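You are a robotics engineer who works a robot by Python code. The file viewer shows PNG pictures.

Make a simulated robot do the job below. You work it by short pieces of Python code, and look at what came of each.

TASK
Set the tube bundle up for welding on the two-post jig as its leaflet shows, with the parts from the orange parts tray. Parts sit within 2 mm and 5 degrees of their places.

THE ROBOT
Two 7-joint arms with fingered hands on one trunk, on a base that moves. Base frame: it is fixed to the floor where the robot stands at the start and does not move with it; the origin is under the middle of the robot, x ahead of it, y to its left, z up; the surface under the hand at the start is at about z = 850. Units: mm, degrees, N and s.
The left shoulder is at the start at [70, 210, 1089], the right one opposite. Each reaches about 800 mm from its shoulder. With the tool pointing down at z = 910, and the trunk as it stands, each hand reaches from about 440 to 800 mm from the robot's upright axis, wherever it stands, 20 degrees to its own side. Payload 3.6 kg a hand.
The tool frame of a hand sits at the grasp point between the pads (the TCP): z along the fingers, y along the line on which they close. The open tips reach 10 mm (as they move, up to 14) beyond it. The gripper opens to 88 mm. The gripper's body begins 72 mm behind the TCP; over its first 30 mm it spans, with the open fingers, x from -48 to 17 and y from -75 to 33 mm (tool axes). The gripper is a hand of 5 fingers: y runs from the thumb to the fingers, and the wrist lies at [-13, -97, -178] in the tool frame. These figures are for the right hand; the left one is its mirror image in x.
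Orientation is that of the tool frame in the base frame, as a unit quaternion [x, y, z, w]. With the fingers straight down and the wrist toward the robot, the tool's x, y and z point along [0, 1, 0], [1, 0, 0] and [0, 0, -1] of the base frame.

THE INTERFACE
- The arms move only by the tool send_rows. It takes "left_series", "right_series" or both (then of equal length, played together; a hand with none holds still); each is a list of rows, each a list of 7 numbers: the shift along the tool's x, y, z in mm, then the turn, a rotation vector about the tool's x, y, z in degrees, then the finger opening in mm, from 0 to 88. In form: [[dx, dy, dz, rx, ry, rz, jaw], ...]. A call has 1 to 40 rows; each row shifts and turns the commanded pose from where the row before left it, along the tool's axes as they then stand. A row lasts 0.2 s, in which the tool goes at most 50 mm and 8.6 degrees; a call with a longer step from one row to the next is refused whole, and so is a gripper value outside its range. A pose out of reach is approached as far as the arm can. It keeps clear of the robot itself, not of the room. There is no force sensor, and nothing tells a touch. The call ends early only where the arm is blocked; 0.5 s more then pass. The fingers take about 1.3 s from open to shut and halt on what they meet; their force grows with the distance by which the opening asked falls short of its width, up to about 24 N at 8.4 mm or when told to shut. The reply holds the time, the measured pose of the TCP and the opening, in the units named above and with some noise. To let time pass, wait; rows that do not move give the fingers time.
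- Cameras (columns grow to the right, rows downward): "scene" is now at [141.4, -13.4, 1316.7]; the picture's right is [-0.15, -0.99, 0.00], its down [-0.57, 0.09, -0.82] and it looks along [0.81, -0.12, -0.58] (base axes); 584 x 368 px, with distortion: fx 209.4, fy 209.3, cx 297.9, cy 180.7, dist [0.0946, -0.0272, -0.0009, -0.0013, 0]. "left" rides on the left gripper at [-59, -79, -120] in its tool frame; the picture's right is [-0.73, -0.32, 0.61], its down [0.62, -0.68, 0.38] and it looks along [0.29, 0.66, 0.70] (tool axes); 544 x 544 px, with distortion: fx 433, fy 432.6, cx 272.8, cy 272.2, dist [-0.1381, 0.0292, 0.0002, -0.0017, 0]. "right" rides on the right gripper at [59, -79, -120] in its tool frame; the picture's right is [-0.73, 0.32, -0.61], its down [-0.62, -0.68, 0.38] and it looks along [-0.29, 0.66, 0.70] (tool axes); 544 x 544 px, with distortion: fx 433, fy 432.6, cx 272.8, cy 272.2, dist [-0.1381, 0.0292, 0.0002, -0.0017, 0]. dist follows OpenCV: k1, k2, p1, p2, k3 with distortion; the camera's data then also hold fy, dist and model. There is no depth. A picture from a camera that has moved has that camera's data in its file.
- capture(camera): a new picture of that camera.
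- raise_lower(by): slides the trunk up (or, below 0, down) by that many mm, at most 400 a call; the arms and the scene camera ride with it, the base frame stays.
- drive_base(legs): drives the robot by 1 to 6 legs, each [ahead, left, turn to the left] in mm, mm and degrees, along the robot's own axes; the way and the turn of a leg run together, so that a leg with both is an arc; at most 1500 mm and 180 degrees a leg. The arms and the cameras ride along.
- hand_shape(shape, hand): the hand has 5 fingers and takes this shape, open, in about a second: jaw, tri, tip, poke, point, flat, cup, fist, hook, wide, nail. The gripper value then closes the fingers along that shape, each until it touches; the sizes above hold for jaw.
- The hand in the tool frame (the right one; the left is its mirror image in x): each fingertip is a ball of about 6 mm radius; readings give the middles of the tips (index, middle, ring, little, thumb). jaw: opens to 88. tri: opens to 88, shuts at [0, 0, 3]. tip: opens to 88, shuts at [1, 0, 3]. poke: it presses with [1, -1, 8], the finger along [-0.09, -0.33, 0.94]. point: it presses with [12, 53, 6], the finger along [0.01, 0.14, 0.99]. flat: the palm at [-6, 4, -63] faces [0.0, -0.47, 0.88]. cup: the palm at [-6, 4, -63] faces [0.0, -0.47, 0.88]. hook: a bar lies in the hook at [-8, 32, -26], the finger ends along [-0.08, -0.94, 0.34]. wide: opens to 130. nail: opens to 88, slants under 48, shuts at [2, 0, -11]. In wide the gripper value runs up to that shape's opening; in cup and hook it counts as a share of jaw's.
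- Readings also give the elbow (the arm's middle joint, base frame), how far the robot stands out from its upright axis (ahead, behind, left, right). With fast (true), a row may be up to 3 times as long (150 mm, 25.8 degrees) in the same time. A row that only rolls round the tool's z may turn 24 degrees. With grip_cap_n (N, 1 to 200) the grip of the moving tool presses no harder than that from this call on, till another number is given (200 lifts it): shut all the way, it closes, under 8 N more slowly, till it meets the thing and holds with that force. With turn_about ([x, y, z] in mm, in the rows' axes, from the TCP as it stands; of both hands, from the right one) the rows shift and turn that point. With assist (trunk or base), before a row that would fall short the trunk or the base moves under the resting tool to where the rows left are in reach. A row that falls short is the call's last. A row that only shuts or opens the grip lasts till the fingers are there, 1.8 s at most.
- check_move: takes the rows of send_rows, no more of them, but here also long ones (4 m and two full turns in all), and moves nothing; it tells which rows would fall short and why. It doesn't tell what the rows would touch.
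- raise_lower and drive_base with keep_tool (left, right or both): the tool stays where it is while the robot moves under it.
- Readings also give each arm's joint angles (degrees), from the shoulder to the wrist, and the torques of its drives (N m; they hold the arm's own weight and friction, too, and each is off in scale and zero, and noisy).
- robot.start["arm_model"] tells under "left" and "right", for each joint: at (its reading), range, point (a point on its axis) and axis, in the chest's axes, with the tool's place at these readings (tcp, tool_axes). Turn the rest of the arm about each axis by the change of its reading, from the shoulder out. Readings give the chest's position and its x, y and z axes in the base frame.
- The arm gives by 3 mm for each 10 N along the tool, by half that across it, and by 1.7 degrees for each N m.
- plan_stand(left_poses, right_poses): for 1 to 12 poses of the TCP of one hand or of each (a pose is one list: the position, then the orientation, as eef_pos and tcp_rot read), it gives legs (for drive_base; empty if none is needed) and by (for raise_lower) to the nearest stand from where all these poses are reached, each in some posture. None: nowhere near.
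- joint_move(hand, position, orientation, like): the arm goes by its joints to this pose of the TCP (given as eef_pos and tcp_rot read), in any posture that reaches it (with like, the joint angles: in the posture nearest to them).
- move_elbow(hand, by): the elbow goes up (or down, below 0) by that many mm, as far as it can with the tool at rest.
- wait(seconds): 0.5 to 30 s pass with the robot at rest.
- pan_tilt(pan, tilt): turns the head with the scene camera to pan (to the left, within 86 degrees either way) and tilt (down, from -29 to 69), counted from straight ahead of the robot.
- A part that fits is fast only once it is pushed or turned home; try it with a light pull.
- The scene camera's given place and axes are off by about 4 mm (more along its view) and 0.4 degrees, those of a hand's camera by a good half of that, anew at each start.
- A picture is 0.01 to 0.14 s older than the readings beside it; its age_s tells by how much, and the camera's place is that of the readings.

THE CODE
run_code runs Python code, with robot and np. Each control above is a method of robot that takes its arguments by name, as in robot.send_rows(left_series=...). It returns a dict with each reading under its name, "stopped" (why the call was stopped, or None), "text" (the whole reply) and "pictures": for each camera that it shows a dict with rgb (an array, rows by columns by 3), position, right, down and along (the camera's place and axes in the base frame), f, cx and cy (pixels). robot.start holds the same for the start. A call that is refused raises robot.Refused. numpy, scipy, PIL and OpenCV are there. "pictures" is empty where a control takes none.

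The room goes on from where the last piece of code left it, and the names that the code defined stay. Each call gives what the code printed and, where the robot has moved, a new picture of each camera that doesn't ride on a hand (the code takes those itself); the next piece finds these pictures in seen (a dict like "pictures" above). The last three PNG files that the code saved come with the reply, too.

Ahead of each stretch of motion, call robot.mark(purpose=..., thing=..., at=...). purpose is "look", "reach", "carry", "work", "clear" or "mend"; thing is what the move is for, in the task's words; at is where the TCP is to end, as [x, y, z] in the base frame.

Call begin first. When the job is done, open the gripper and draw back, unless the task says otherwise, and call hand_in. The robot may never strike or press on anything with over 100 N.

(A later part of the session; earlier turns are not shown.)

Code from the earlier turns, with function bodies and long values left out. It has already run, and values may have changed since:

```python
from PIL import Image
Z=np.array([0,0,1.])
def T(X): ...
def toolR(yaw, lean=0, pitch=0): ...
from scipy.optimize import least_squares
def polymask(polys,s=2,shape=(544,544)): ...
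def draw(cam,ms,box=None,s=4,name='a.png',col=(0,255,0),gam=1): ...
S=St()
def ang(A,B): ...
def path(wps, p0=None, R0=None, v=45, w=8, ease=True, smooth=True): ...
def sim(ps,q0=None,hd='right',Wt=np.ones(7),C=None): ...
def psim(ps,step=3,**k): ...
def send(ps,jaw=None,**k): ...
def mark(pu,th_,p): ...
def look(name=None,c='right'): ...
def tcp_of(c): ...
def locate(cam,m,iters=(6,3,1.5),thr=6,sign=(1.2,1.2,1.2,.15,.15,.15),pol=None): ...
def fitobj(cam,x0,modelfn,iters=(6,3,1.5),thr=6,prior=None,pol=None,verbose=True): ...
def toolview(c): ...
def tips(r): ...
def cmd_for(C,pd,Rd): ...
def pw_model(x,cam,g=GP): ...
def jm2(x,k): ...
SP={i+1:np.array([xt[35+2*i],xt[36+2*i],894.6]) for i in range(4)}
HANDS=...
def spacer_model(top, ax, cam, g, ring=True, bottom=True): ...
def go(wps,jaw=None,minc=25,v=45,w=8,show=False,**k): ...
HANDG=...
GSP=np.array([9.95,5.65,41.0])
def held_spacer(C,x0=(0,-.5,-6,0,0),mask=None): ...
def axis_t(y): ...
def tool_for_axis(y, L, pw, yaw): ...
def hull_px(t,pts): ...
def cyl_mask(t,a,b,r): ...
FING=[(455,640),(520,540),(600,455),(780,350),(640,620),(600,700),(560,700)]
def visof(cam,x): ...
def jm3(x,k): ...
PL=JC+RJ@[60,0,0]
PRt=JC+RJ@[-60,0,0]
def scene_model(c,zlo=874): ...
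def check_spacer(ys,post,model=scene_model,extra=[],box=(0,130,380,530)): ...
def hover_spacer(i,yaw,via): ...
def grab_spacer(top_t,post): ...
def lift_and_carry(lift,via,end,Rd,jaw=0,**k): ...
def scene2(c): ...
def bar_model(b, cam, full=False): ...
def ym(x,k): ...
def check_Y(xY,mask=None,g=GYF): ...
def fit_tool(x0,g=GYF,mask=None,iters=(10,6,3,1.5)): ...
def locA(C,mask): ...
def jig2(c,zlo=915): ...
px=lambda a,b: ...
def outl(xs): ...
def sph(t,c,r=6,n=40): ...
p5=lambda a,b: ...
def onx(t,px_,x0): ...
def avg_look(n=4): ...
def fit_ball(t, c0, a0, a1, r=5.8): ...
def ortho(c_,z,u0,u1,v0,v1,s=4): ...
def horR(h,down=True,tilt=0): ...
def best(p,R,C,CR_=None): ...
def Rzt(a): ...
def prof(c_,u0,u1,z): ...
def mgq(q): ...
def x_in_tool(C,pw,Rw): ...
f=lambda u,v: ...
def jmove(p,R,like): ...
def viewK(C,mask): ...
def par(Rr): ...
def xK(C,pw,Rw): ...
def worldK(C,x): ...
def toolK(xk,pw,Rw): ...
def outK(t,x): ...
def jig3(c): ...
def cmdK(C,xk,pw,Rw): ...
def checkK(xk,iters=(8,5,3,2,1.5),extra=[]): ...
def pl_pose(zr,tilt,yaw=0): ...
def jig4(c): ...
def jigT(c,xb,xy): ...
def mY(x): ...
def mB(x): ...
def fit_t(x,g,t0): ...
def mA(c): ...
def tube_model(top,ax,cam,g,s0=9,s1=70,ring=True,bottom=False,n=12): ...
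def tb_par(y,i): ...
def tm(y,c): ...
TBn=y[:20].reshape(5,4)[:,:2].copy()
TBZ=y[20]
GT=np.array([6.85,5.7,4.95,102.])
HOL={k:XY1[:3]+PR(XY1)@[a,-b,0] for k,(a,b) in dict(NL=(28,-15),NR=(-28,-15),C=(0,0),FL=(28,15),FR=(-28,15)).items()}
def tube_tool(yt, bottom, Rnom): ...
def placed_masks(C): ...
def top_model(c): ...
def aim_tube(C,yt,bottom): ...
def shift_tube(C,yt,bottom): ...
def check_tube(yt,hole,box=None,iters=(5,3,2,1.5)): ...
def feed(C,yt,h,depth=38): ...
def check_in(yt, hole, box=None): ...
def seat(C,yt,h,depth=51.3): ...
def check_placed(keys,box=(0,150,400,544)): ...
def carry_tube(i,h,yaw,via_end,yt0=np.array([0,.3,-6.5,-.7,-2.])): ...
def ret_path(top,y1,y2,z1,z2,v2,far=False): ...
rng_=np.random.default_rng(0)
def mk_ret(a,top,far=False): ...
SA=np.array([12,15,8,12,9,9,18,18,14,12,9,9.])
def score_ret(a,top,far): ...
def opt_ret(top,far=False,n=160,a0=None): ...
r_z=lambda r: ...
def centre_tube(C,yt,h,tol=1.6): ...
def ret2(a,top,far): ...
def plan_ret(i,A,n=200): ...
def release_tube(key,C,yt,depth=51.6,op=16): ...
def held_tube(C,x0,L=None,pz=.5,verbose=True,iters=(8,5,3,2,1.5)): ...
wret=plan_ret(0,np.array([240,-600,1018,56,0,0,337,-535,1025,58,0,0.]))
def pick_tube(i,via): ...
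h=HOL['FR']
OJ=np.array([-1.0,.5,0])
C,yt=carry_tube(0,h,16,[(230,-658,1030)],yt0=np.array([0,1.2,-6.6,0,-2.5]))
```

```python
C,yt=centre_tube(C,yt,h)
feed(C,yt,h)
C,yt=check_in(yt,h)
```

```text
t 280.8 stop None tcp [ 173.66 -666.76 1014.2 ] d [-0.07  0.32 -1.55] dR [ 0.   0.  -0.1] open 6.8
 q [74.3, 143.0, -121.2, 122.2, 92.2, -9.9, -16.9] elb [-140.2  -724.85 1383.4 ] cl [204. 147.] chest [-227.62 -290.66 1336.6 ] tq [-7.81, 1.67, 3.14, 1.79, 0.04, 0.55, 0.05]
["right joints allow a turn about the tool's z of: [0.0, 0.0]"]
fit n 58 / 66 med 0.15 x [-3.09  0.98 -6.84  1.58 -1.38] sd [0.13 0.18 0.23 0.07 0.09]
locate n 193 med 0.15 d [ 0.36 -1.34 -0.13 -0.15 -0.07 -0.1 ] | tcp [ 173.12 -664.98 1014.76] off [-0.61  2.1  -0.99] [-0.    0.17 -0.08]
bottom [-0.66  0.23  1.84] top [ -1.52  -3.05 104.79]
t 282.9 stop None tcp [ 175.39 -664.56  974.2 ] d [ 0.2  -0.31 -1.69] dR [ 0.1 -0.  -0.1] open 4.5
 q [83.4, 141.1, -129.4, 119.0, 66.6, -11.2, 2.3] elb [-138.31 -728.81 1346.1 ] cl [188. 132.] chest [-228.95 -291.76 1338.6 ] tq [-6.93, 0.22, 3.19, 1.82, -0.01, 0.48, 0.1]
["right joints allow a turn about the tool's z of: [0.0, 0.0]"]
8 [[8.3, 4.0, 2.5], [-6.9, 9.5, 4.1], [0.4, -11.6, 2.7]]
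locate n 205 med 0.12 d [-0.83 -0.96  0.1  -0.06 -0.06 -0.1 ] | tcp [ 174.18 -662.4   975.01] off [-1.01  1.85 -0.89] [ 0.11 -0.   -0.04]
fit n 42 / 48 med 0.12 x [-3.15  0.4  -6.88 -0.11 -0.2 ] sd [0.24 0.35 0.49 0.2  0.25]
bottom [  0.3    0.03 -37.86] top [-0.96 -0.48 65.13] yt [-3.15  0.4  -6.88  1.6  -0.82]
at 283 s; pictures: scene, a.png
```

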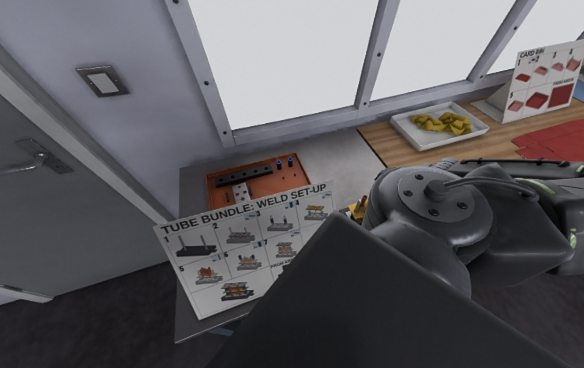

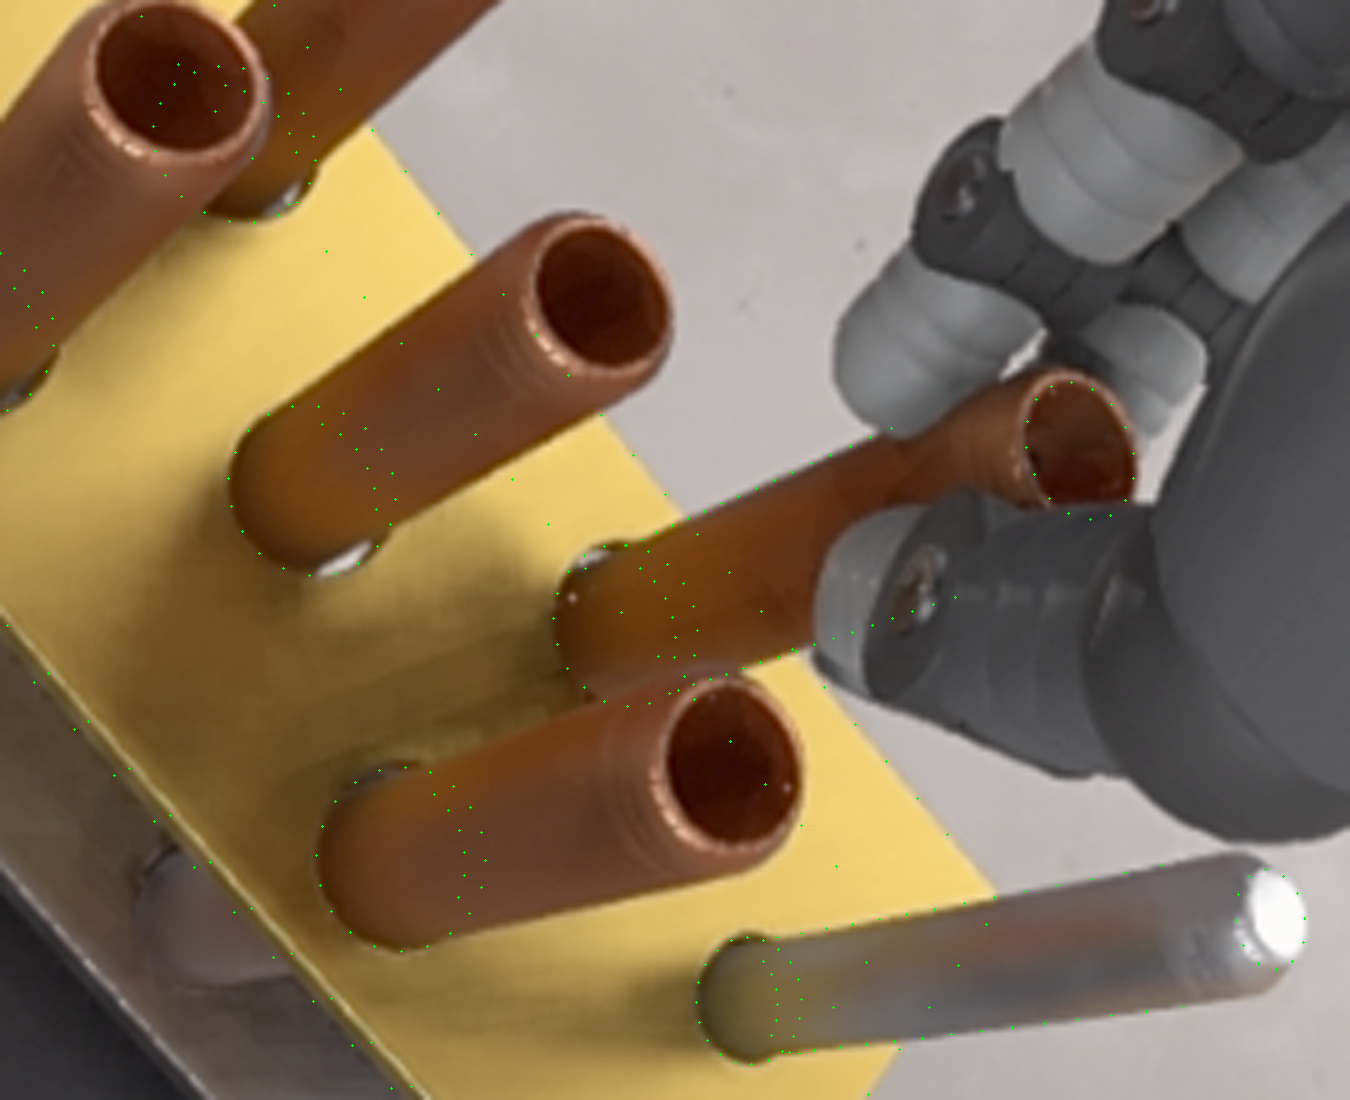

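```python
C=release_tube('FR',C,yt,49,13)
C=check_placed(['NL','NR','C','FL','FR'])
print(SP)
def plan_ret2(end_wps,A,n=220):
    p=S.p.copy();R=S.R.copy()
    mk=lambda a:[(p+[0,0,22],R),(p+[10,1,46],R),((a[0],a[1],a[2]),toolR(a[3],a[4],a[5])),((a[6],a[7],a[8]),toolR(a[9],a[10],a[11]))]+end_wps
    def sc(a):
        ps=path(mk(a),v=48);o=sim(ps);mq=min(x[0][0] for x in o[1:] if x[0][1]>80);mc=np.min([x[2] for x in o],0)
        return min(mq,80)-max(0,50-mc[1])*2-max(0,80-mc[0])-max(x[1] for x in o)*5-2.*(((a-A)/SA)**2).sum()**.5-1.5*len(ps),mq,mc,o[-1][0],len(ps)
    best=(sc(A),A)
    if not(best[0][1]>75 and best[0][2][1]>48 and best[0][2][0]>70):
        for k in range(n):
            a=best[1]+SA*rng_.normal(size=12)*.4*(rng_.random(12)<.6);a[2]=max(a[2],1005);s=sc(a)
            if s[0]>best[0][0]:best=(s,a)
    print(best[0],np.round(best[1]));return mk(best[1])
OS=np.array([-1,-.3,.3])
def sp_end(i,yaw): return [(SP[i]+[-25,-20,48]-OS,toolR(yaw)),(SP[i]+[0,0,22]-OS,toolR(yaw))]
wret=plan_ret2(sp_end(2,40),np.array([245,-645,1012,18,0,0,365,-555,990,32,0,0.]));psim(path(wret,v=48),1)
```

```text
t 284.0 stop None tcp [ 174.8  -663.41  965.2 ] d [-1.26  0.4   0.44] dR [ 0.1 -0.1 -0.1] open 4.9
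 q [85.2, 140.3, -131.1, 117.9, 63.3, -11.9, 4.8] elb [-134.98 -728.75 1340.2 ] cl [184. 128.] chest [-229.01 -291.84 1338.1 ] tq [-6.63, -0.29, 2.79, 1.8, -0.02, 0.42, 0.08]
["right joints allow a turn about the tool's z of: [0.0, 0.0]"]
locate n 195 med 0.12 d [-1.17 -0.24  0.35 -0.12 -0.05  0.03] | tcp [ 174.67 -661.95  964.72] off [-1.4   1.85 -0.04] [ 0.06 -0.09 -0.04]
fit n 39 / 48 med 0.19 x [-3.18  0.75 -6.66  0.28  0.16] sd [0.24 0.35 0.49 0.2  0.27]
bottom [  0.19   0.52 -48.37] top [-0.04  0.07 54.63] yt [-3.18  0.75 -6.66  1.88 -0.69]
t 285.5 stop None tcp [ 174.65 -663.28  964.9 ] d [-1.41  0.53  0.14] dR [ 0.2  0.  -0.1] open 12.9
 q [85.3, 140.3, -131.2, 117.9, 63.3, -12.0, 4.9] elb [-134.98 -728.75 1340.2 ] cl [184. 128.] chest [-229.23 -291.79 1338.1 ] tq [-7.11, 0.32, 2.89, 1.97, 0.05, 0.38, 0.07]
["right joints allow a turn about the tool's z of: [0.0, 0.0]"]
[[8.0, 11.2, 3.4], [-6.4, 12.9, 2.5], [0.2, -13.8, 2.9]]
locate n 201 med 0.12 d [-1.21 -0.32  0.48 -0.13 -0.05  0.01] | tcp [ 174.54 -661.79  964.37] off [-1.53  2.02 -0.39] [ 0.04 -0.04 -0.04]
FR top [ 0.05  0.67 51.39]
locate n 202 med 0.12 d [-1.21 -0.32  0.48 -0.13 -0.05  0.01] | tcp [ 174.54 -661.79  964.38] off [-1.53  2.02 -0.39] [ 0.04 -0.04 -0.04]
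NL top [-0.3   0.57 52.88]
NR top [-0.97 -0.01 51.74]
C top [-0.01  0.82 52.06]
FL top [-0.07  0.75 51.95]
FR top [ 0.    0.67 51.45]
{1: array([ 478.24, -392.53,  894.6 ]), 2: array([ 479.28, -442.42,  894.6 ]), 3: array([ 418.27, -394.03,  894.6 ]), 4: array([ 419.34, -443.82,  894.6 ])}
(np.float64(59.01012483702267), np.float64(75.82769018230911), array([101.43,  70.25]), array([  65.83,   66.5 , -105.89,   63.26,  126.47,  -17.35,  -36.49]), 11) [ 245. -645. 1012.   18.    0.    0.  365. -555.  990.   32.    0.    0.]
0 [ 176. -664.  987.] [  81.  141. -126.  121.   66.  -13.    5.] err 0.1 cl [186. 131.] elb [-136. -733. 1356.]
1 [ 204. -659. 1012.] [  76.  136. -119.  120.   73.  -14.    5.] err 0.0 cl [180. 122.] elb [-110. -736. 1374.]
2 [ 247. -644. 1012.] [  77.  129. -116.  116.   76.  -17.    6.] err 0.0 cl [162. 100.] elb [ -70. -741. 1364.]
3 [ 286. -622. 1009.] [  78.  121. -114.  112.   80.  -18.    4.] err 0.0 cl [146.  82.] elb [ -27. -740. 1355.]
4 [ 321. -594. 1002.] [  79.  113. -114.  107.   82.  -19.    2.] err 0.0 cl [132.  70.] elb [  14. -733. 1345.]
5 [ 354. -564.  993.] [  80.  105. -114.  102.   86.  -19.   -1.] err 0.0 cl [126.  72.] elb [  55. -720. 1335.]
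6 [ 386. -534.  983.] [  81.   96. -115.   96.   91.  -18.   -5.] err 0.0 cl [125.  88.] elb [  95. -700. 1327.]
7 [ 416. -503.  969.] [  80.   88. -117.   89.   97.  -17.   -9.] err 0.1 cl [122. 112.] elb [ 132. -674. 1319.]
8 [ 444. -473.  951.] [  77.   78. -115.   80.  110.  -16.  -20.] err 0.0 cl [119. 143.] elb [ 166. -641. 1306.]
9 [ 472. -448.  926.] [  69.   69. -109.   68.  123.  -17.  -33.] err 0.0 cl [109. 173.] elb [ 190. -605. 1281.]
10 [ 480. -442.  916.] [  66.   67. -106.   63.  126.  -17.  -36.] err 0.0 cl [101. 181.] elb [ 194. -593. 1270.]
min clearance [101.  70.] max err 0.1
at 285 s; pictures: scene, a.png, b.png
```

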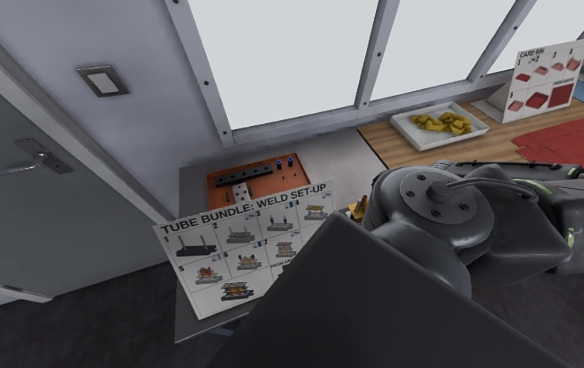

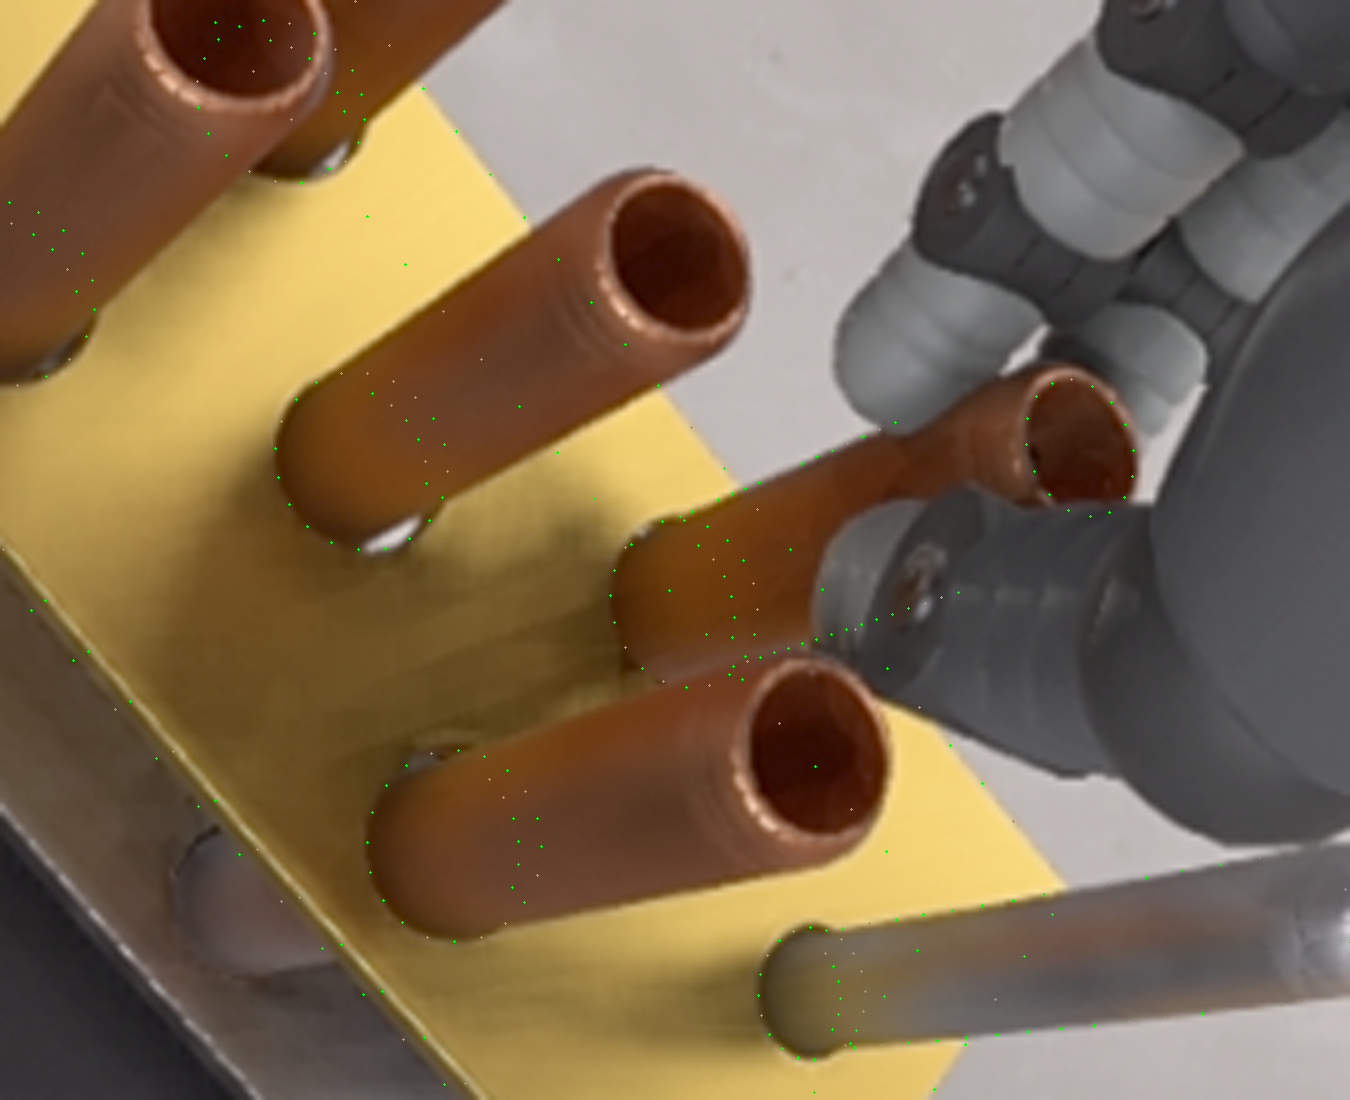

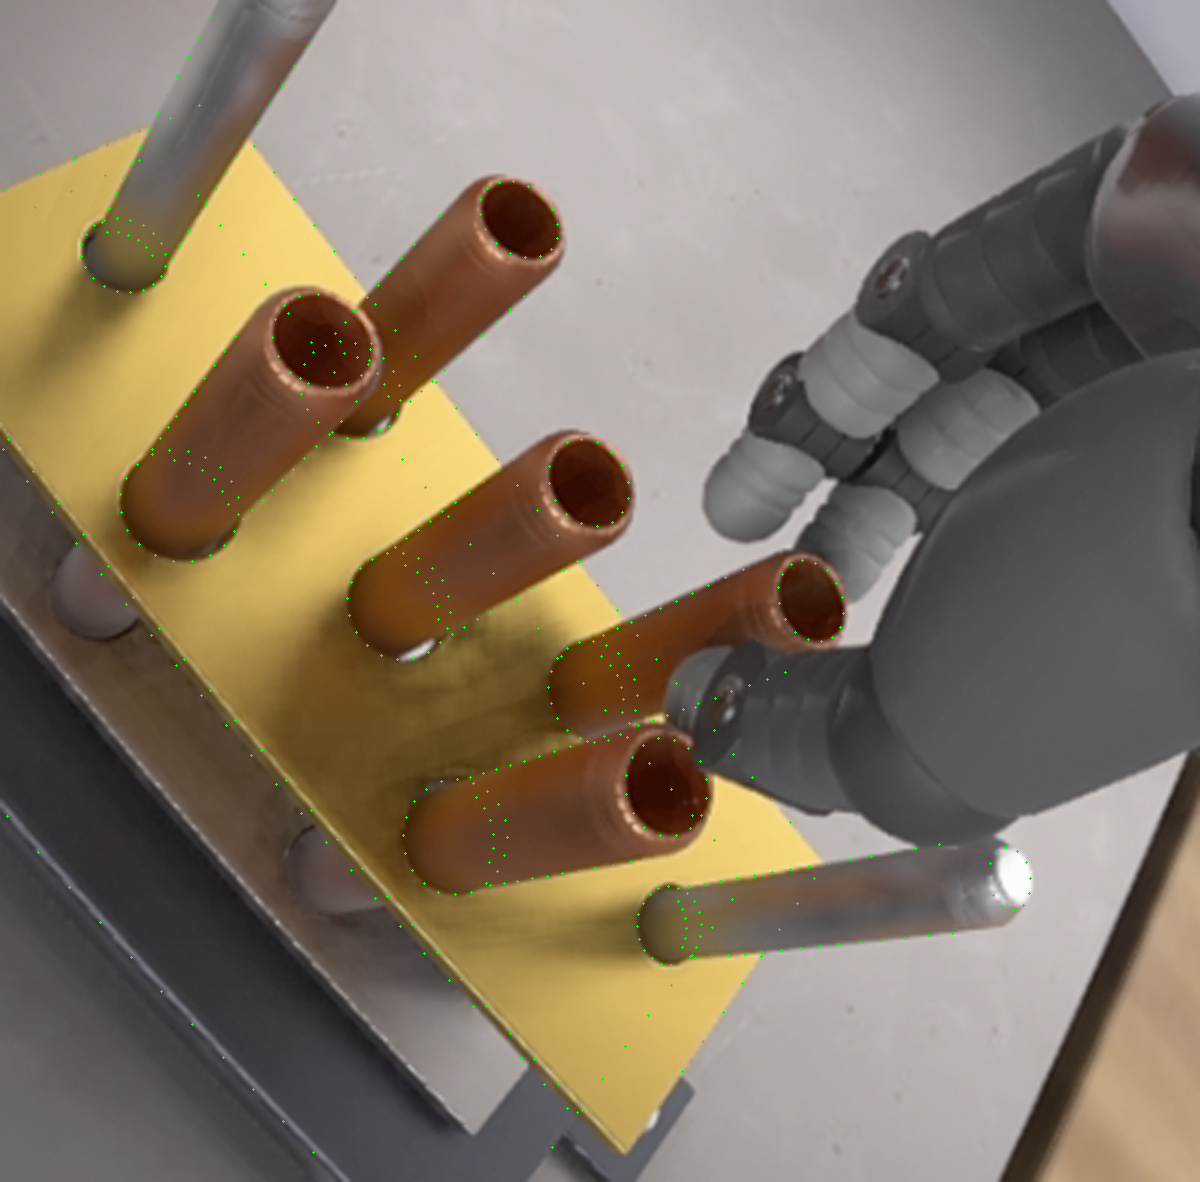

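```python
import inspect
print(wret)
print(S.p,T(S.p),S.jaw)
```

```text
[(array([ 176.06, -663.81,  986.76]), array([[-0.28,  0.96,  0.02],
       [ 0.96,  0.28, -0.02],
       [-0.03,  0.01, -1.  ]])), (array([ 186.06, -662.81, 1010.76]), array([[-0.28,  0.96,  0.02],
       [ 0.96,  0.28, -0.02],
       [-0.03,  0.01, -1.  ]])), ((np.float64(245.0), np.float64(-645.0), np.float64(1012.0)), array([[-0.31,  0.95,  0.  ],
       [ 0.95,  0.31,  0.  ],
       [ 0.  ,  0.  , -1.  ]])), ((np.float64(365.0), np.float64(-555.0), np.float64(990.0)), array([[-0.53,  0.85,  0.  ],
       [ 0.85,  0.53,  0.  ],
       [ 0.  ,  0.  , -1.  ]])), (array([ 455.28, -462.12,  942.3 ]), array([[-0.64,  0.77,  0.  ],
       [ 0.77,  0.64,  0.  ],
       [ 0.  ,  0.  , -1.  ]])), (array([ 480.28, -442.12,  916.3 ]), array([[-0.64,  0.77,  0.  ],
       [ 0.77,  0.64,  0.  ],
       [ 0.  ,  0.  , -1.  ]]))]
[ 176.06 -663.81  964.76] [-460.37 -384.63  964.76] 13.0
at 285 s; pictures: none, as the robot has not moved
```

```python
mark('reach','blue spacer',SP[2]+[0,0,-5])
ps=path(wret,v=48);n=len(ps);print(n)
r=go(wret,lambda f:13 if f*n<2.5 else min(36,13+(f*n-2)*6),v=48)
C=look();C.mask=polymask([HANDS])
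i=2
y=fitobj(C,SP[i],lambda y:spacer_model(y,-Z,C,GSP),iters=(8,4,2,1.5),prior=lambda y:[(y[2]-894.8)/.7]);print(y-SP[i])
pv,Rv=tcp_of(C);top_t=Rv.T@(y-pv);print('in tool',top_t)
_=draw(C,[spacer_model(y,-Z,C,GSP)],(60,200,360,500),3,'a.png',gam=.7)
```

```text
11
t 288.3 stop None tcp [ 479.6  -441.61  914.2 ] d [-0.69  0.51 -2.1 ] dR [0.1 0.2 0.1] open 33.7
 q [62.7, 67.9, -100.9, 65.1, 120.5, -18.0, -32.5] elb [ 192.51 -597.53 1267.  ] cl [100. 178.] chest [-227.49 -290.51 1337.7 ] tq [11.52, 3.18, 2.67, -0.31, 0.04, 0.44, 0.12]
["right joints allow a turn about the tool's z of: [0.0, -40.0]"]
fit n 58 / 70 med 0.2 x [ 479.02 -443.33  894.36] sd [0.19 0.04 0.29]
[-0.26 -0.91 -0.24]
in tool [-2.73 -0.24 20.86]
at 288 s; pictures: scene, a.png
```

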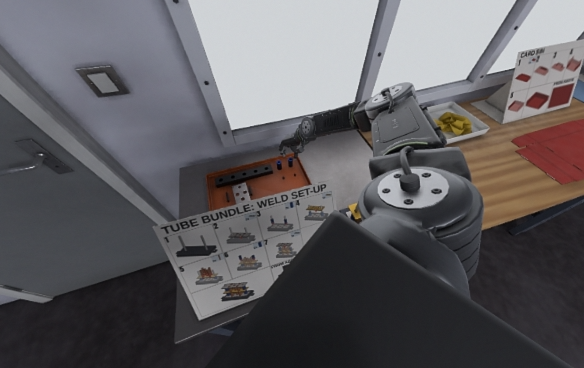

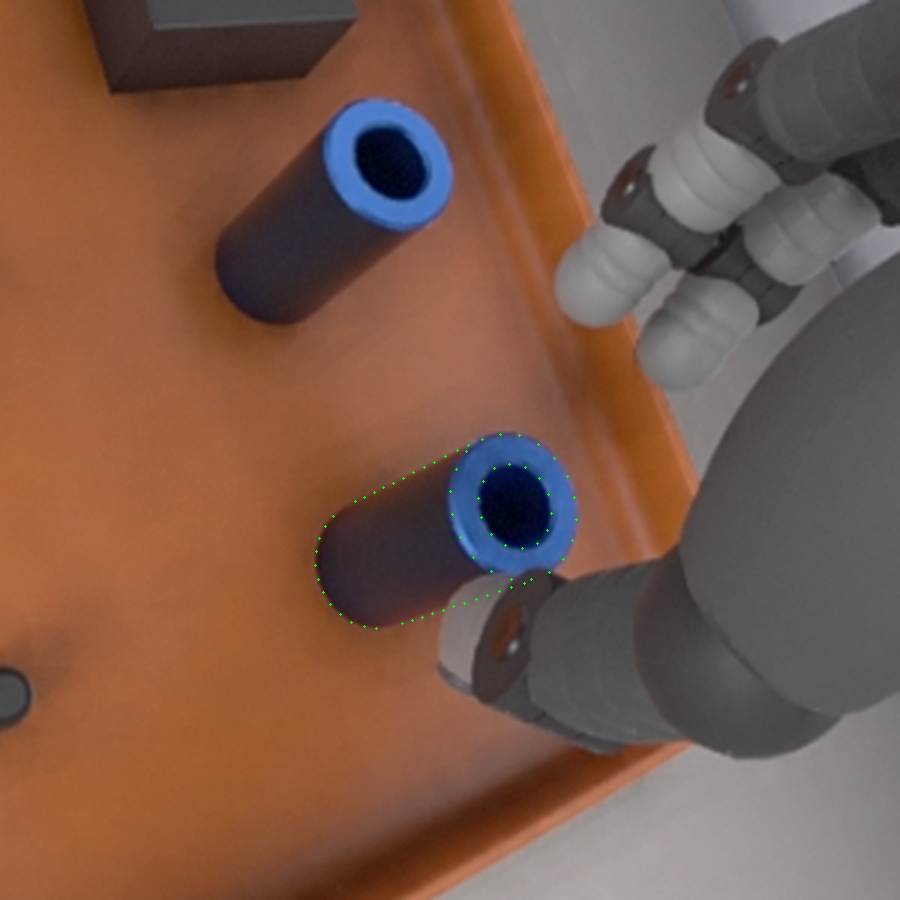

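```python
grab_spacer(top_t,PRt if len(PRt)==3 else np.r_[PRt,0])
print(PL,PRt)
```

```text
t 289.5 stop None tcp [ 481.49 -443.86  889.3 ] d [-0.36  0.5  -0.14] dR [0.1 0.2 0.1] open 32.0
 q [55.2, 64.1, -94.1, 58.3, 126.8, -18.5, -41.5] elb [ 190.33 -585.58 1246.1 ] cl [ 85. 184.] chest [-227.01 -290.26 1337.7 ] tq [10.89, 4.56, 3.26, -0.16, 0.21, 0.46, -0.02]
["right joints allow a turn about the tool's z of: [0.0, -30.0]"]
t 291.0 stop None tcp [ 481.44 -444.22  889.3 ] d [-0.41  0.14 -0.14] dR [-0.2  0.2 -0.1] open 12.5
 q [55.3, 64.1, -94.1, 58.3, 126.7, -18.4, -41.4] elb [ 190.33 -585.58 1246.1 ] cl [ 85. 185.] chest [-227.22 -290.35 1337.7 ] tq [11.7, 4.49, 2.78, -0.05, 0.14, 0.37, 0.1]
["right joints allow a turn about the tool's z of: [0.0, -30.0]"]
[[7.9, 13.3, 4.5], [-7.9, 11.3, 2.8], [0.0, -12.2, 2.0]]
[ 160.98 -577.15    0.  ] [ 161.95 -697.15    0.  ]
at 291 s; pictures: scene
```

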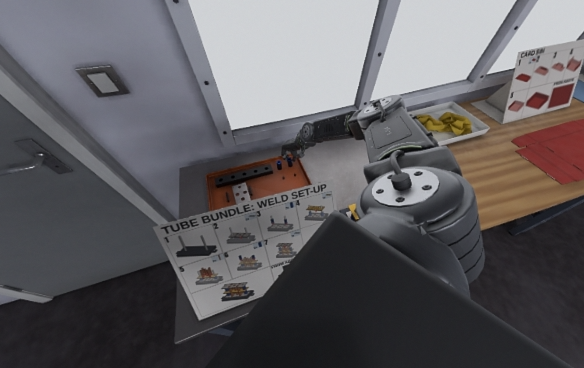

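```python
print(S.r['text'])
C=look();ys,t,m=held_spacer(C,[0,0,-6,0,0]);print(ys)
Image.fromarray(C.rgb if hasattr(C,'rgb') else C.im).save('a.png') if (hasattr(C,'rgb') or hasattr(C,'im')) else print(dir(C))
end,Rd=tool_for_axis(ys,41,PRt+[0,0,982.6+8],10);print(end,Rd)
end=end-OJ
p1=path([(S.p+[0,0,22],None)],v=11,ease=False)
via=[((440,-490,965),toolR(36)),((305,-620,1030),toolR(22))]
ps=p1+path(via+[(end+[22,4,12],Rd),(end,Rd)],*p1[-1]);psim(ps)
```

```text
t: 291.0
left_eef_pos: [284.6, 76.3, 1295.6]
left_tcp_rot: [0.154, 0.988, -0.001, 0.001]
left_opening: 87.7
left_shape: jaw
left_fingertips: [[-5.1, 49.3, 1.6], [8.2, 49.9, 3.1], [23.0, 49.7, 0.7], [36.0, 48.2, -16.2], [-0.1, -50.3, 0.4]]
left_joint angles: [118.0, 52.2, -96.2, 119.5, 78.5, -81.2, 68.4]
left_joint torques: [11.75, -3.67, 6.23, -1.18, -0.63, 0.37, 0.09]
left_elbow: [-44.8, -64.7, 1432.5]
right_eef_pos: [932.9, -100.1, 889.3]
right_tcp_rot: [0.085, 0.996, -0.002, 0.0]
right_opening: 12.5
right_shape: tri
right_fingertips: [[7.9, 13.3, 4.5], [-7.9, 11.3, 2.8], [-20.7, -6.2, -49.5], [-30.0, -7.4, -53.8], [0.0, -12.2, 2.0]]
right_joint angles: [55.3, 64.1, -94.1, 58.3, 126.7, -18.4, -41.4]
right_joint torques: [11.7, 4.49, 2.78, -0.05, 0.14, 0.37, 0.1]
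right_elbow: [802.3, -396.2, 1246.1]
right joints allow a turn about the tool's z of: [0.0, -30.0]
trunk travel left (down, up): [-872.0, 68.0]
robot x, y, heading: [290.0, -441.4, 72.4]
stands out: [568.0, 267.0, 498.0, 586.0]
chest position: [292.9, -441.1, 1337.7]
chest axes: [[0.3036, 0.9528, -0.0024], [-0.9528, 0.3036, 0.0009], [0.0016, 0.002, 1.0]]
head pan, tilt: [-50.0, 52.1]
fit n 28 / 70 med 0.26 x [-0.27  0.79 -6.11  3.07 -0.85] sd [0.18 0.24 0.32 0.21 0.2 ]
[-0.27  0.79 -6.11  3.07 -0.85]
[ 161.27 -697.33 1025.48] [[-0.17  0.98  0.02]
 [ 0.98  0.17 -0.05]
 [-0.05  0.01 -1.  ]]
0 [ 482. -444.  897.] [ 57.  65. -95.  59. 126. -19. -40.] err 0.0 cl [ 89. 185.] elb [ 192. -589. 1249.]
3 [ 472. -455.  927.] [  64.   71. -102.   68.  117.  -18.  -29.] err 0.0 cl [109. 172.] elb [ 185. -612. 1277.]
6 [ 401. -531.  993.] [  75.   96. -108.   95.   88.  -20.    1.] err 0.0 cl [132.  99.] elb [ 101. -696. 1329.]
9 [ 314. -613. 1029.] [  74.  118. -107.  110.   84.  -21.    3.] err 0.0 cl [152.  85.] elb [  -8. -736. 1362.]
12 [ 211. -684. 1037.] [  72.  139. -113.  120.   78.  -15.    5.] err 0.0 cl [201. 139.] elb [-115. -731. 1394.]
14 [ 162. -698. 1025.] [  72.  146. -119.  123.   74.  -11.    4.] err 0.0 cl [221. 163.] elb [-152. -720. 1398.]
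min clearance [89. 79.] max err 0.0
at 291 s; pictures: a.png
```

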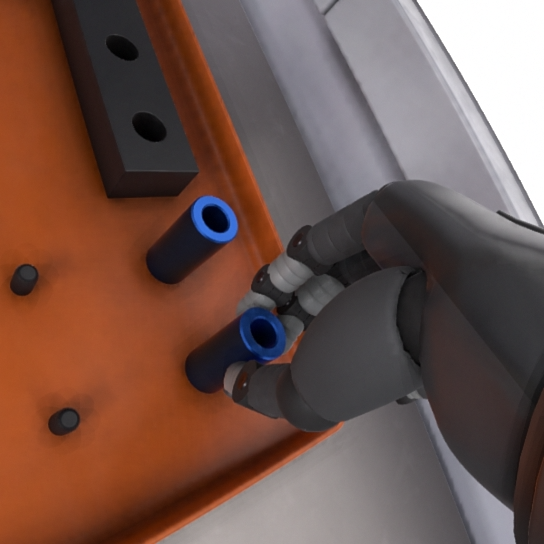

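```python
mark('carry','blue spacer',PRt+[0,0,953])
r=lift_and_carry(22,via,end,Rd)
C=look()
C,ys=check_spacer(ys,PRt,model=top_model,extra=placed_masks(C))
```

```text
clear [88.56 78.61] err 0.02469734771061097
t 294.6 stop None tcp [ 161.44 -698.49 1025.8 ] d [-0.83 -0.66  0.32] dR [ 0.  -0.1  0. ] open 10.3
 q [69.2, 145.1, -119.4, 122.6, 73.7, -8.1, 4.9] elb [-148.41 -721.69 1406.6 ] cl [222. 164.] chest [-227.13 -290.55 1334.  ] tq [-8.26, 2.25, 3.03, 0.94, 0.06, 0.51, 0.07]
["right joints allow a turn about the tool's z of: [0.0, 0.0]"]
fit n 35 / 70 med 0.31 x [-0.43  0.86 -6.29  4.41 -0.81] sd [0.18 0.23 0.31 0.22 0.2 ]
locate n 141 med 0.13 d [-1.31 -1.31 -0.14 -0.02 -0.02 -0.05] | tcp [ 161.32 -696.64 1024.89] off [-0.95  1.19 -0.58] [-0.03 -0.15  0.08]
bottom [  0.09   1.48 990.22] top [   0.12    0.56 1031.21]
at 295 s; pictures: scene, a.png
```

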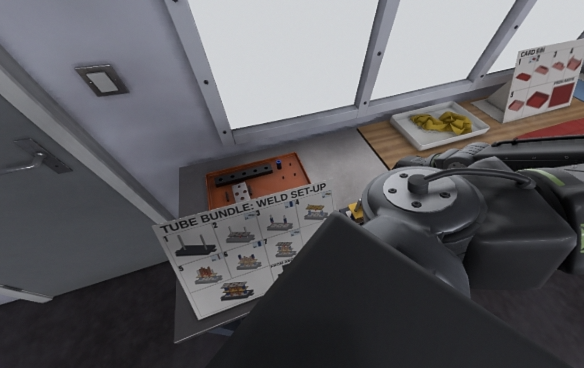

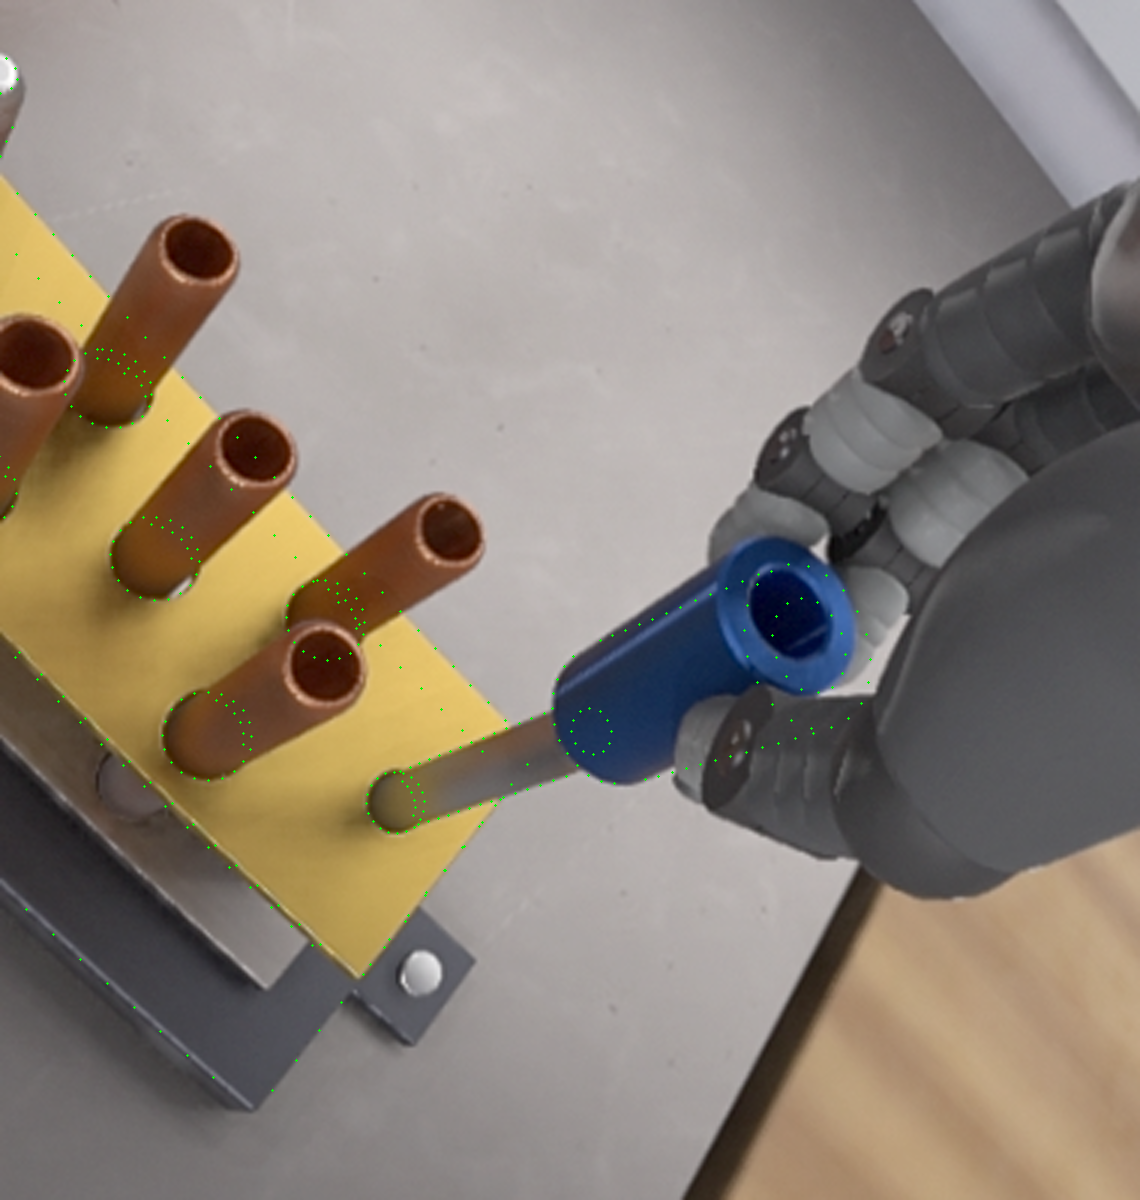

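```python
ys2,t,m=held_spacer(C,ys);print(ys2)
_=draw(t,[m],(160,280,320,420),6,'a.png',gam=.6)
print(GSP)
```

```text
fit n 35 / 70 med 0.34 x [-0.39  0.81 -6.4   4.41 -0.83] sd [0.18 0.23 0.31 0.21 0.2 ]
[-0.39  0.81 -6.4   4.41 -0.83]
[ 9.95  5.65 41.  ]
at 295 s; pictures: a.png
```

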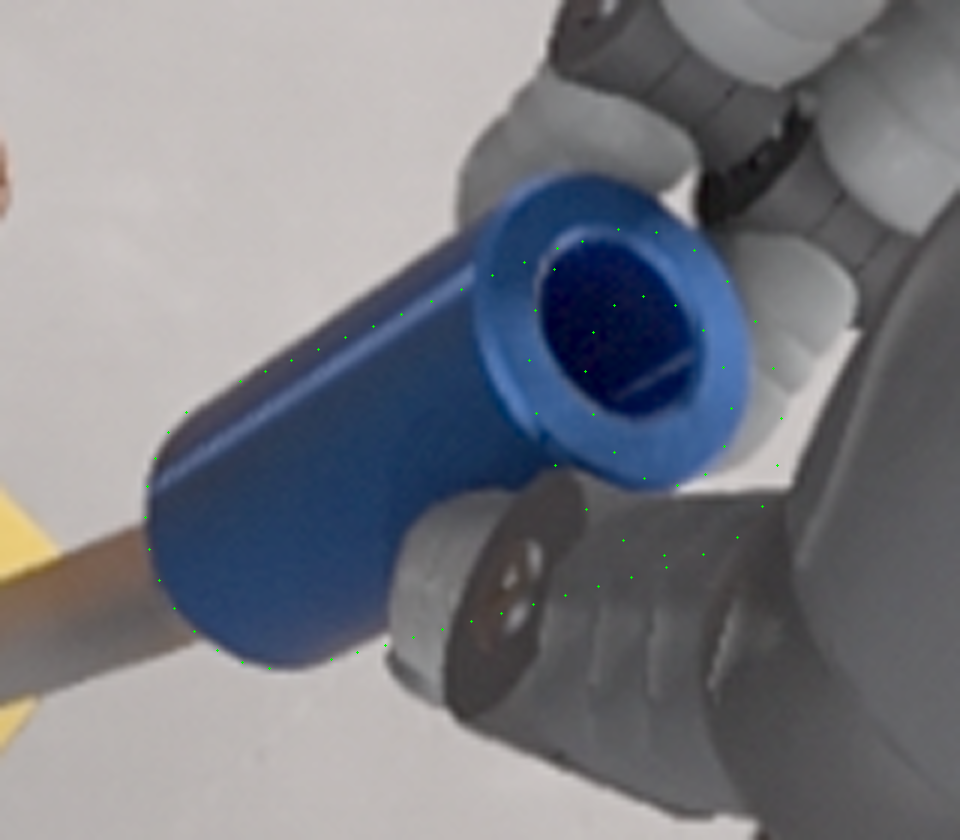

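```python
print(tips(S.r))
def held_spacer2(C,y0,wide=True):
    t=toolview(C);t.mask=polymask([HANDG]);f=lambda y:spacer_model(y[:3],[np.tan(np.radians(y[3])),np.tan(np.radians(y[4])),1],t,GSP)
    return t,f
t,f=held_spacer2(C,ys)
# manual start from the picture
top_px=np.array([160+612/6,280+330/6]);bot_px=np.array([160+285/6,280+532/6])
def res(y):
    a=axis_t(y);pp=t.proj(np.array([y[:3],y[:3]+41*a]));return np.r_[(pp[0]-top_px),(pp[1]-bot_px),(y[2]+6)/1.5]
y0=least_squares(res,ys).x;print(y0)
t.mask=None
y=fitobj(t,y0,f,iters=(4,3,2,1.5),prior=lambda y:(y-y0)/[3,3,2,8,8])
_=draw(t,[f(y)],(160,280,320,420),6,'a.png',gam=.6)
```

```text
[[7.0, 13.9, 3.4], [-6.6, 9.1, 3.4], [-1.0, -11.9, 1.7]]
[ 3.58  2.31 -6.   -3.61 -2.16]
fit n 62 / 70 med 0.21 x [ 3.45  2.79 -5.93 -1.69 -3.44] sd [0.16 0.24 0.32 0.15 0.18]
at 295 s; pictures: a.png
```

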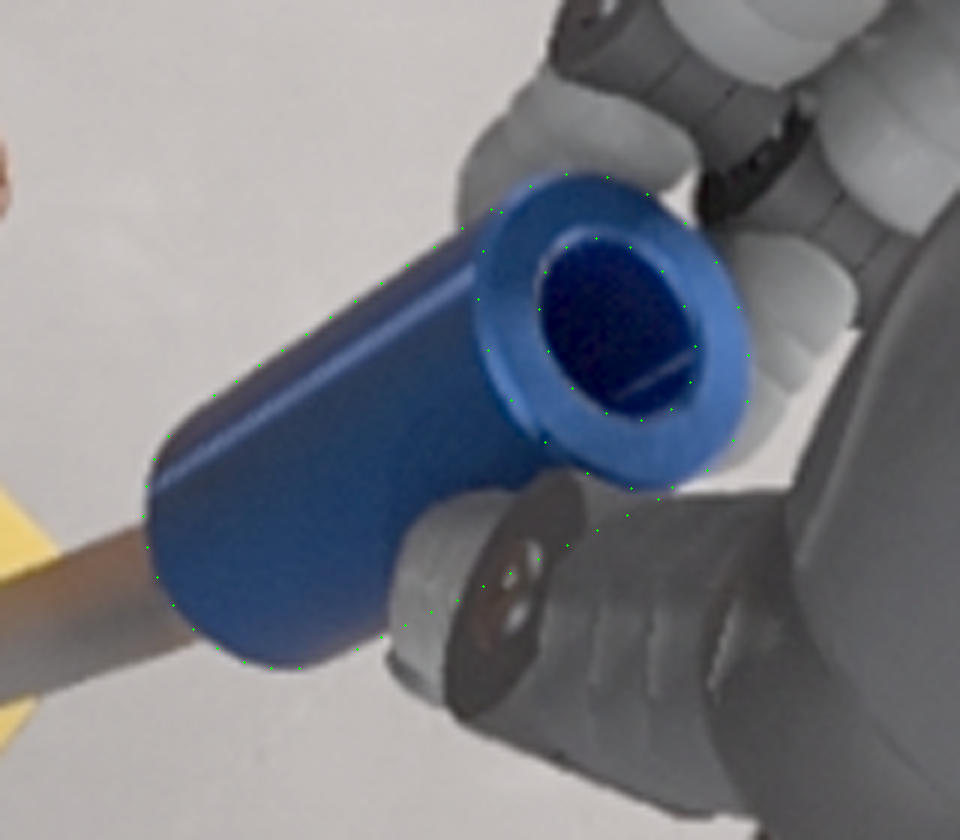

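```python
ys=y.copy()
def chk_sp(ys,post):
    C=look();t,f=held_spacer2(C,ys);t.mask=polymask([HANDS]) if False else None
    y=fitobj(t,ys,f,iters=(6,4,3,2,1.5),prior=lambda y:(y-ys)/[3,3,.7,8,8])
    C.mask=polymask([HANDG,FING,cyl_mask(t,y[:3],y[:3]+41*axis_t(y),12)]+placed_masks(C))
    pv,Rv=locate(C,top_model,thr=4,iters=(6,3,2,1.5));print('bottom',pv+Rv@(y[:3]+41*axis_t(y))-post,'top',pv+Rv@y[:3]-post)
    _=draw(C,[top_model(C),f(y)[0]@Rv.T+pv],(60,230,330,460),4,'a.png',gam=.7);return C,y
pd,Rd=tool_for_axis(ys,41,PRt+[0,0,982.6+3],10);pc,Rc=cmd_for(C,pd,Rd);print(pc-S.p,ang(Rc,S.R))
r=go([(pc,Rc)],0,v=6,w=3)
C,ys=chk_sp(ys,PRt)
```

```text
[-1.19 -4.15 -4.48] 5.399159402911039
t 295.8 stop None tcp [ 159.46 -702.06 1019.2 ] d [-1.62 -0.07 -1.8 ] dR [0.3 0.2 0.1] open 10.4
 q [46.4, 133.8, -119.6, 118.2, 76.6, 18.1, 15.2] elb [ -60.97 -715.07 1460.1 ] cl [241. 180.] chest [-229.35 -292.08 1336.  ] tq [-5.35, 5.19, 2.12, 0.09, 0.09, 0.41, 0.02]
["right joints allow a turn about the tool's z of: [0.0, -280.0]"]
Traceback (most recent call last):
  File "code167", line 10, in <module>
    C,ys=chk_sp(ys,PRt)
         ~~~~~~^^^^^^^^
  File "code167", line 3, in chk_sp
    C=look();t,f=held_spacer2(C,ys);t.mask=polymask([HANDS]) if False else None
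  File "code19", line 5, in look
    p=cap(c,name);cm=Cam(p,c);cm.adj(MOUNT[6:] if c=='right' else MOUNT[:6]);cm.tp=S.p.copy();cm.tR=S.R.copy();cm.r=S.r;return cm
                     ~~~^^^^^
  File "code15", line 8, in __init__
    s.p=p;s.name=name;s.pos0=T(p['position']);s.R0=MT@Rot.from_matrix(Rc(p)).as_matrix();s.pos=s.pos0.copy();s.R=s.R0.copy()
                                                                      ~~^^^
TypeError: 'numpy.ndarray' object is not callable
at 296 s; pictures: scene
```

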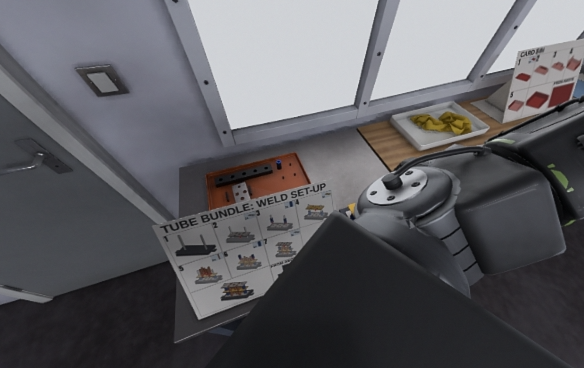

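```python
import linecache,re
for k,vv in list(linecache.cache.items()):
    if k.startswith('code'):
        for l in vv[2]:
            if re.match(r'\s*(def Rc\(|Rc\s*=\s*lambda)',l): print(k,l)
Rc=lambda p:np.array([p['right'],p['down'],p['along']]).T
C,ys=chk_sp(ys,PRt)
```

```text
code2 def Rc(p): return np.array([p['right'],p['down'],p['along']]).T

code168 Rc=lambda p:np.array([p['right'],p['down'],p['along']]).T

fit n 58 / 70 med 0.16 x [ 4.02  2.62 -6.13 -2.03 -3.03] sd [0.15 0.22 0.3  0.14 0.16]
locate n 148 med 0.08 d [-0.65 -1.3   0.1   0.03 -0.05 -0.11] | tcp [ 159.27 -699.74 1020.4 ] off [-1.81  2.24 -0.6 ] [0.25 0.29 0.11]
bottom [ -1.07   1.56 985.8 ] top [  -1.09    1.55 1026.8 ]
at 296 s; pictures: a.png
```

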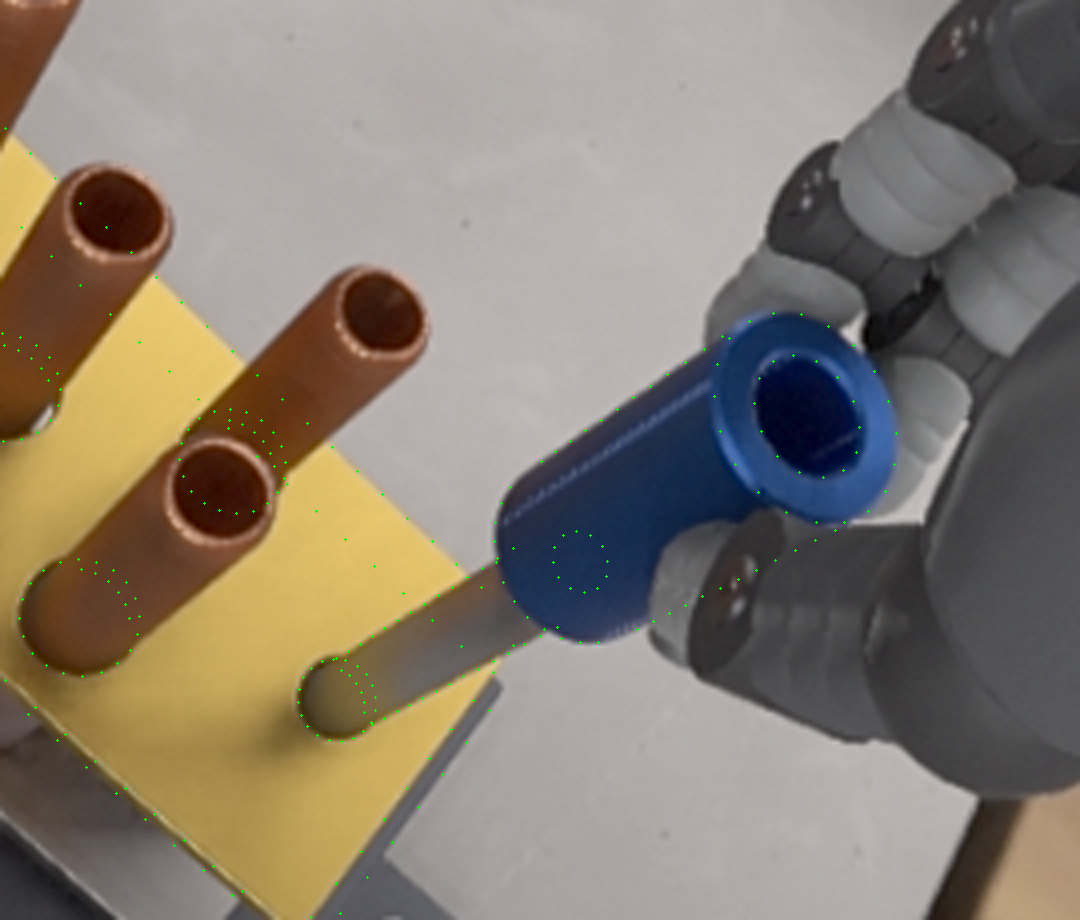

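```python
p0=S.p+[1.0,-1.4,0]
ps=[(p0+[0,0,-.5],S.R),(p0+[0,0,-2],S.R)]+[(p0+[0,0,-z],S.R) for z in (5,9,14,20,26)]
r=send(ps,0)
C,ys=chk_sp(ys,PRt)
```

```text
t 297.7 stop None tcp [ 162.21 -703.61  994.1 ] d [ 0.13 -0.22 -0.9 ] dR [ 0.  -0.2  0.2] open 10.3
 q [51.4, 130.2, -124.6, 115.0, 81.3, 18.8, 8.6] elb [ -52.56 -722.47 1437.1 ] cl [235. 174.] chest [-228.09 -291.84 1335.8 ] tq [-5.69, 4.7, 1.71, 0.09, 0.1, 0.47, 0.04]
["right joints allow a turn about the tool's z of: [0.0, -280.0]"]
fit n 61 / 70 med 0.2 x [ 3.58  2.47 -6.52 -0.11 -3.81] sd [0.14 0.22 0.29 0.15 0.17]
locate n 134 med 0.08 d [-1.13 -1.02 -0.29 -0.03 -0.04 -0.05] | tcp [ 161.44 -701.42  994.75] off [-0.64  1.97 -0.25] [ 0.07 -0.06  0.18]
bottom [  0.43   0.56 960.53] top [   0.95   -0.58 1001.51]
at 298 s; pictures: scene, a.png
```

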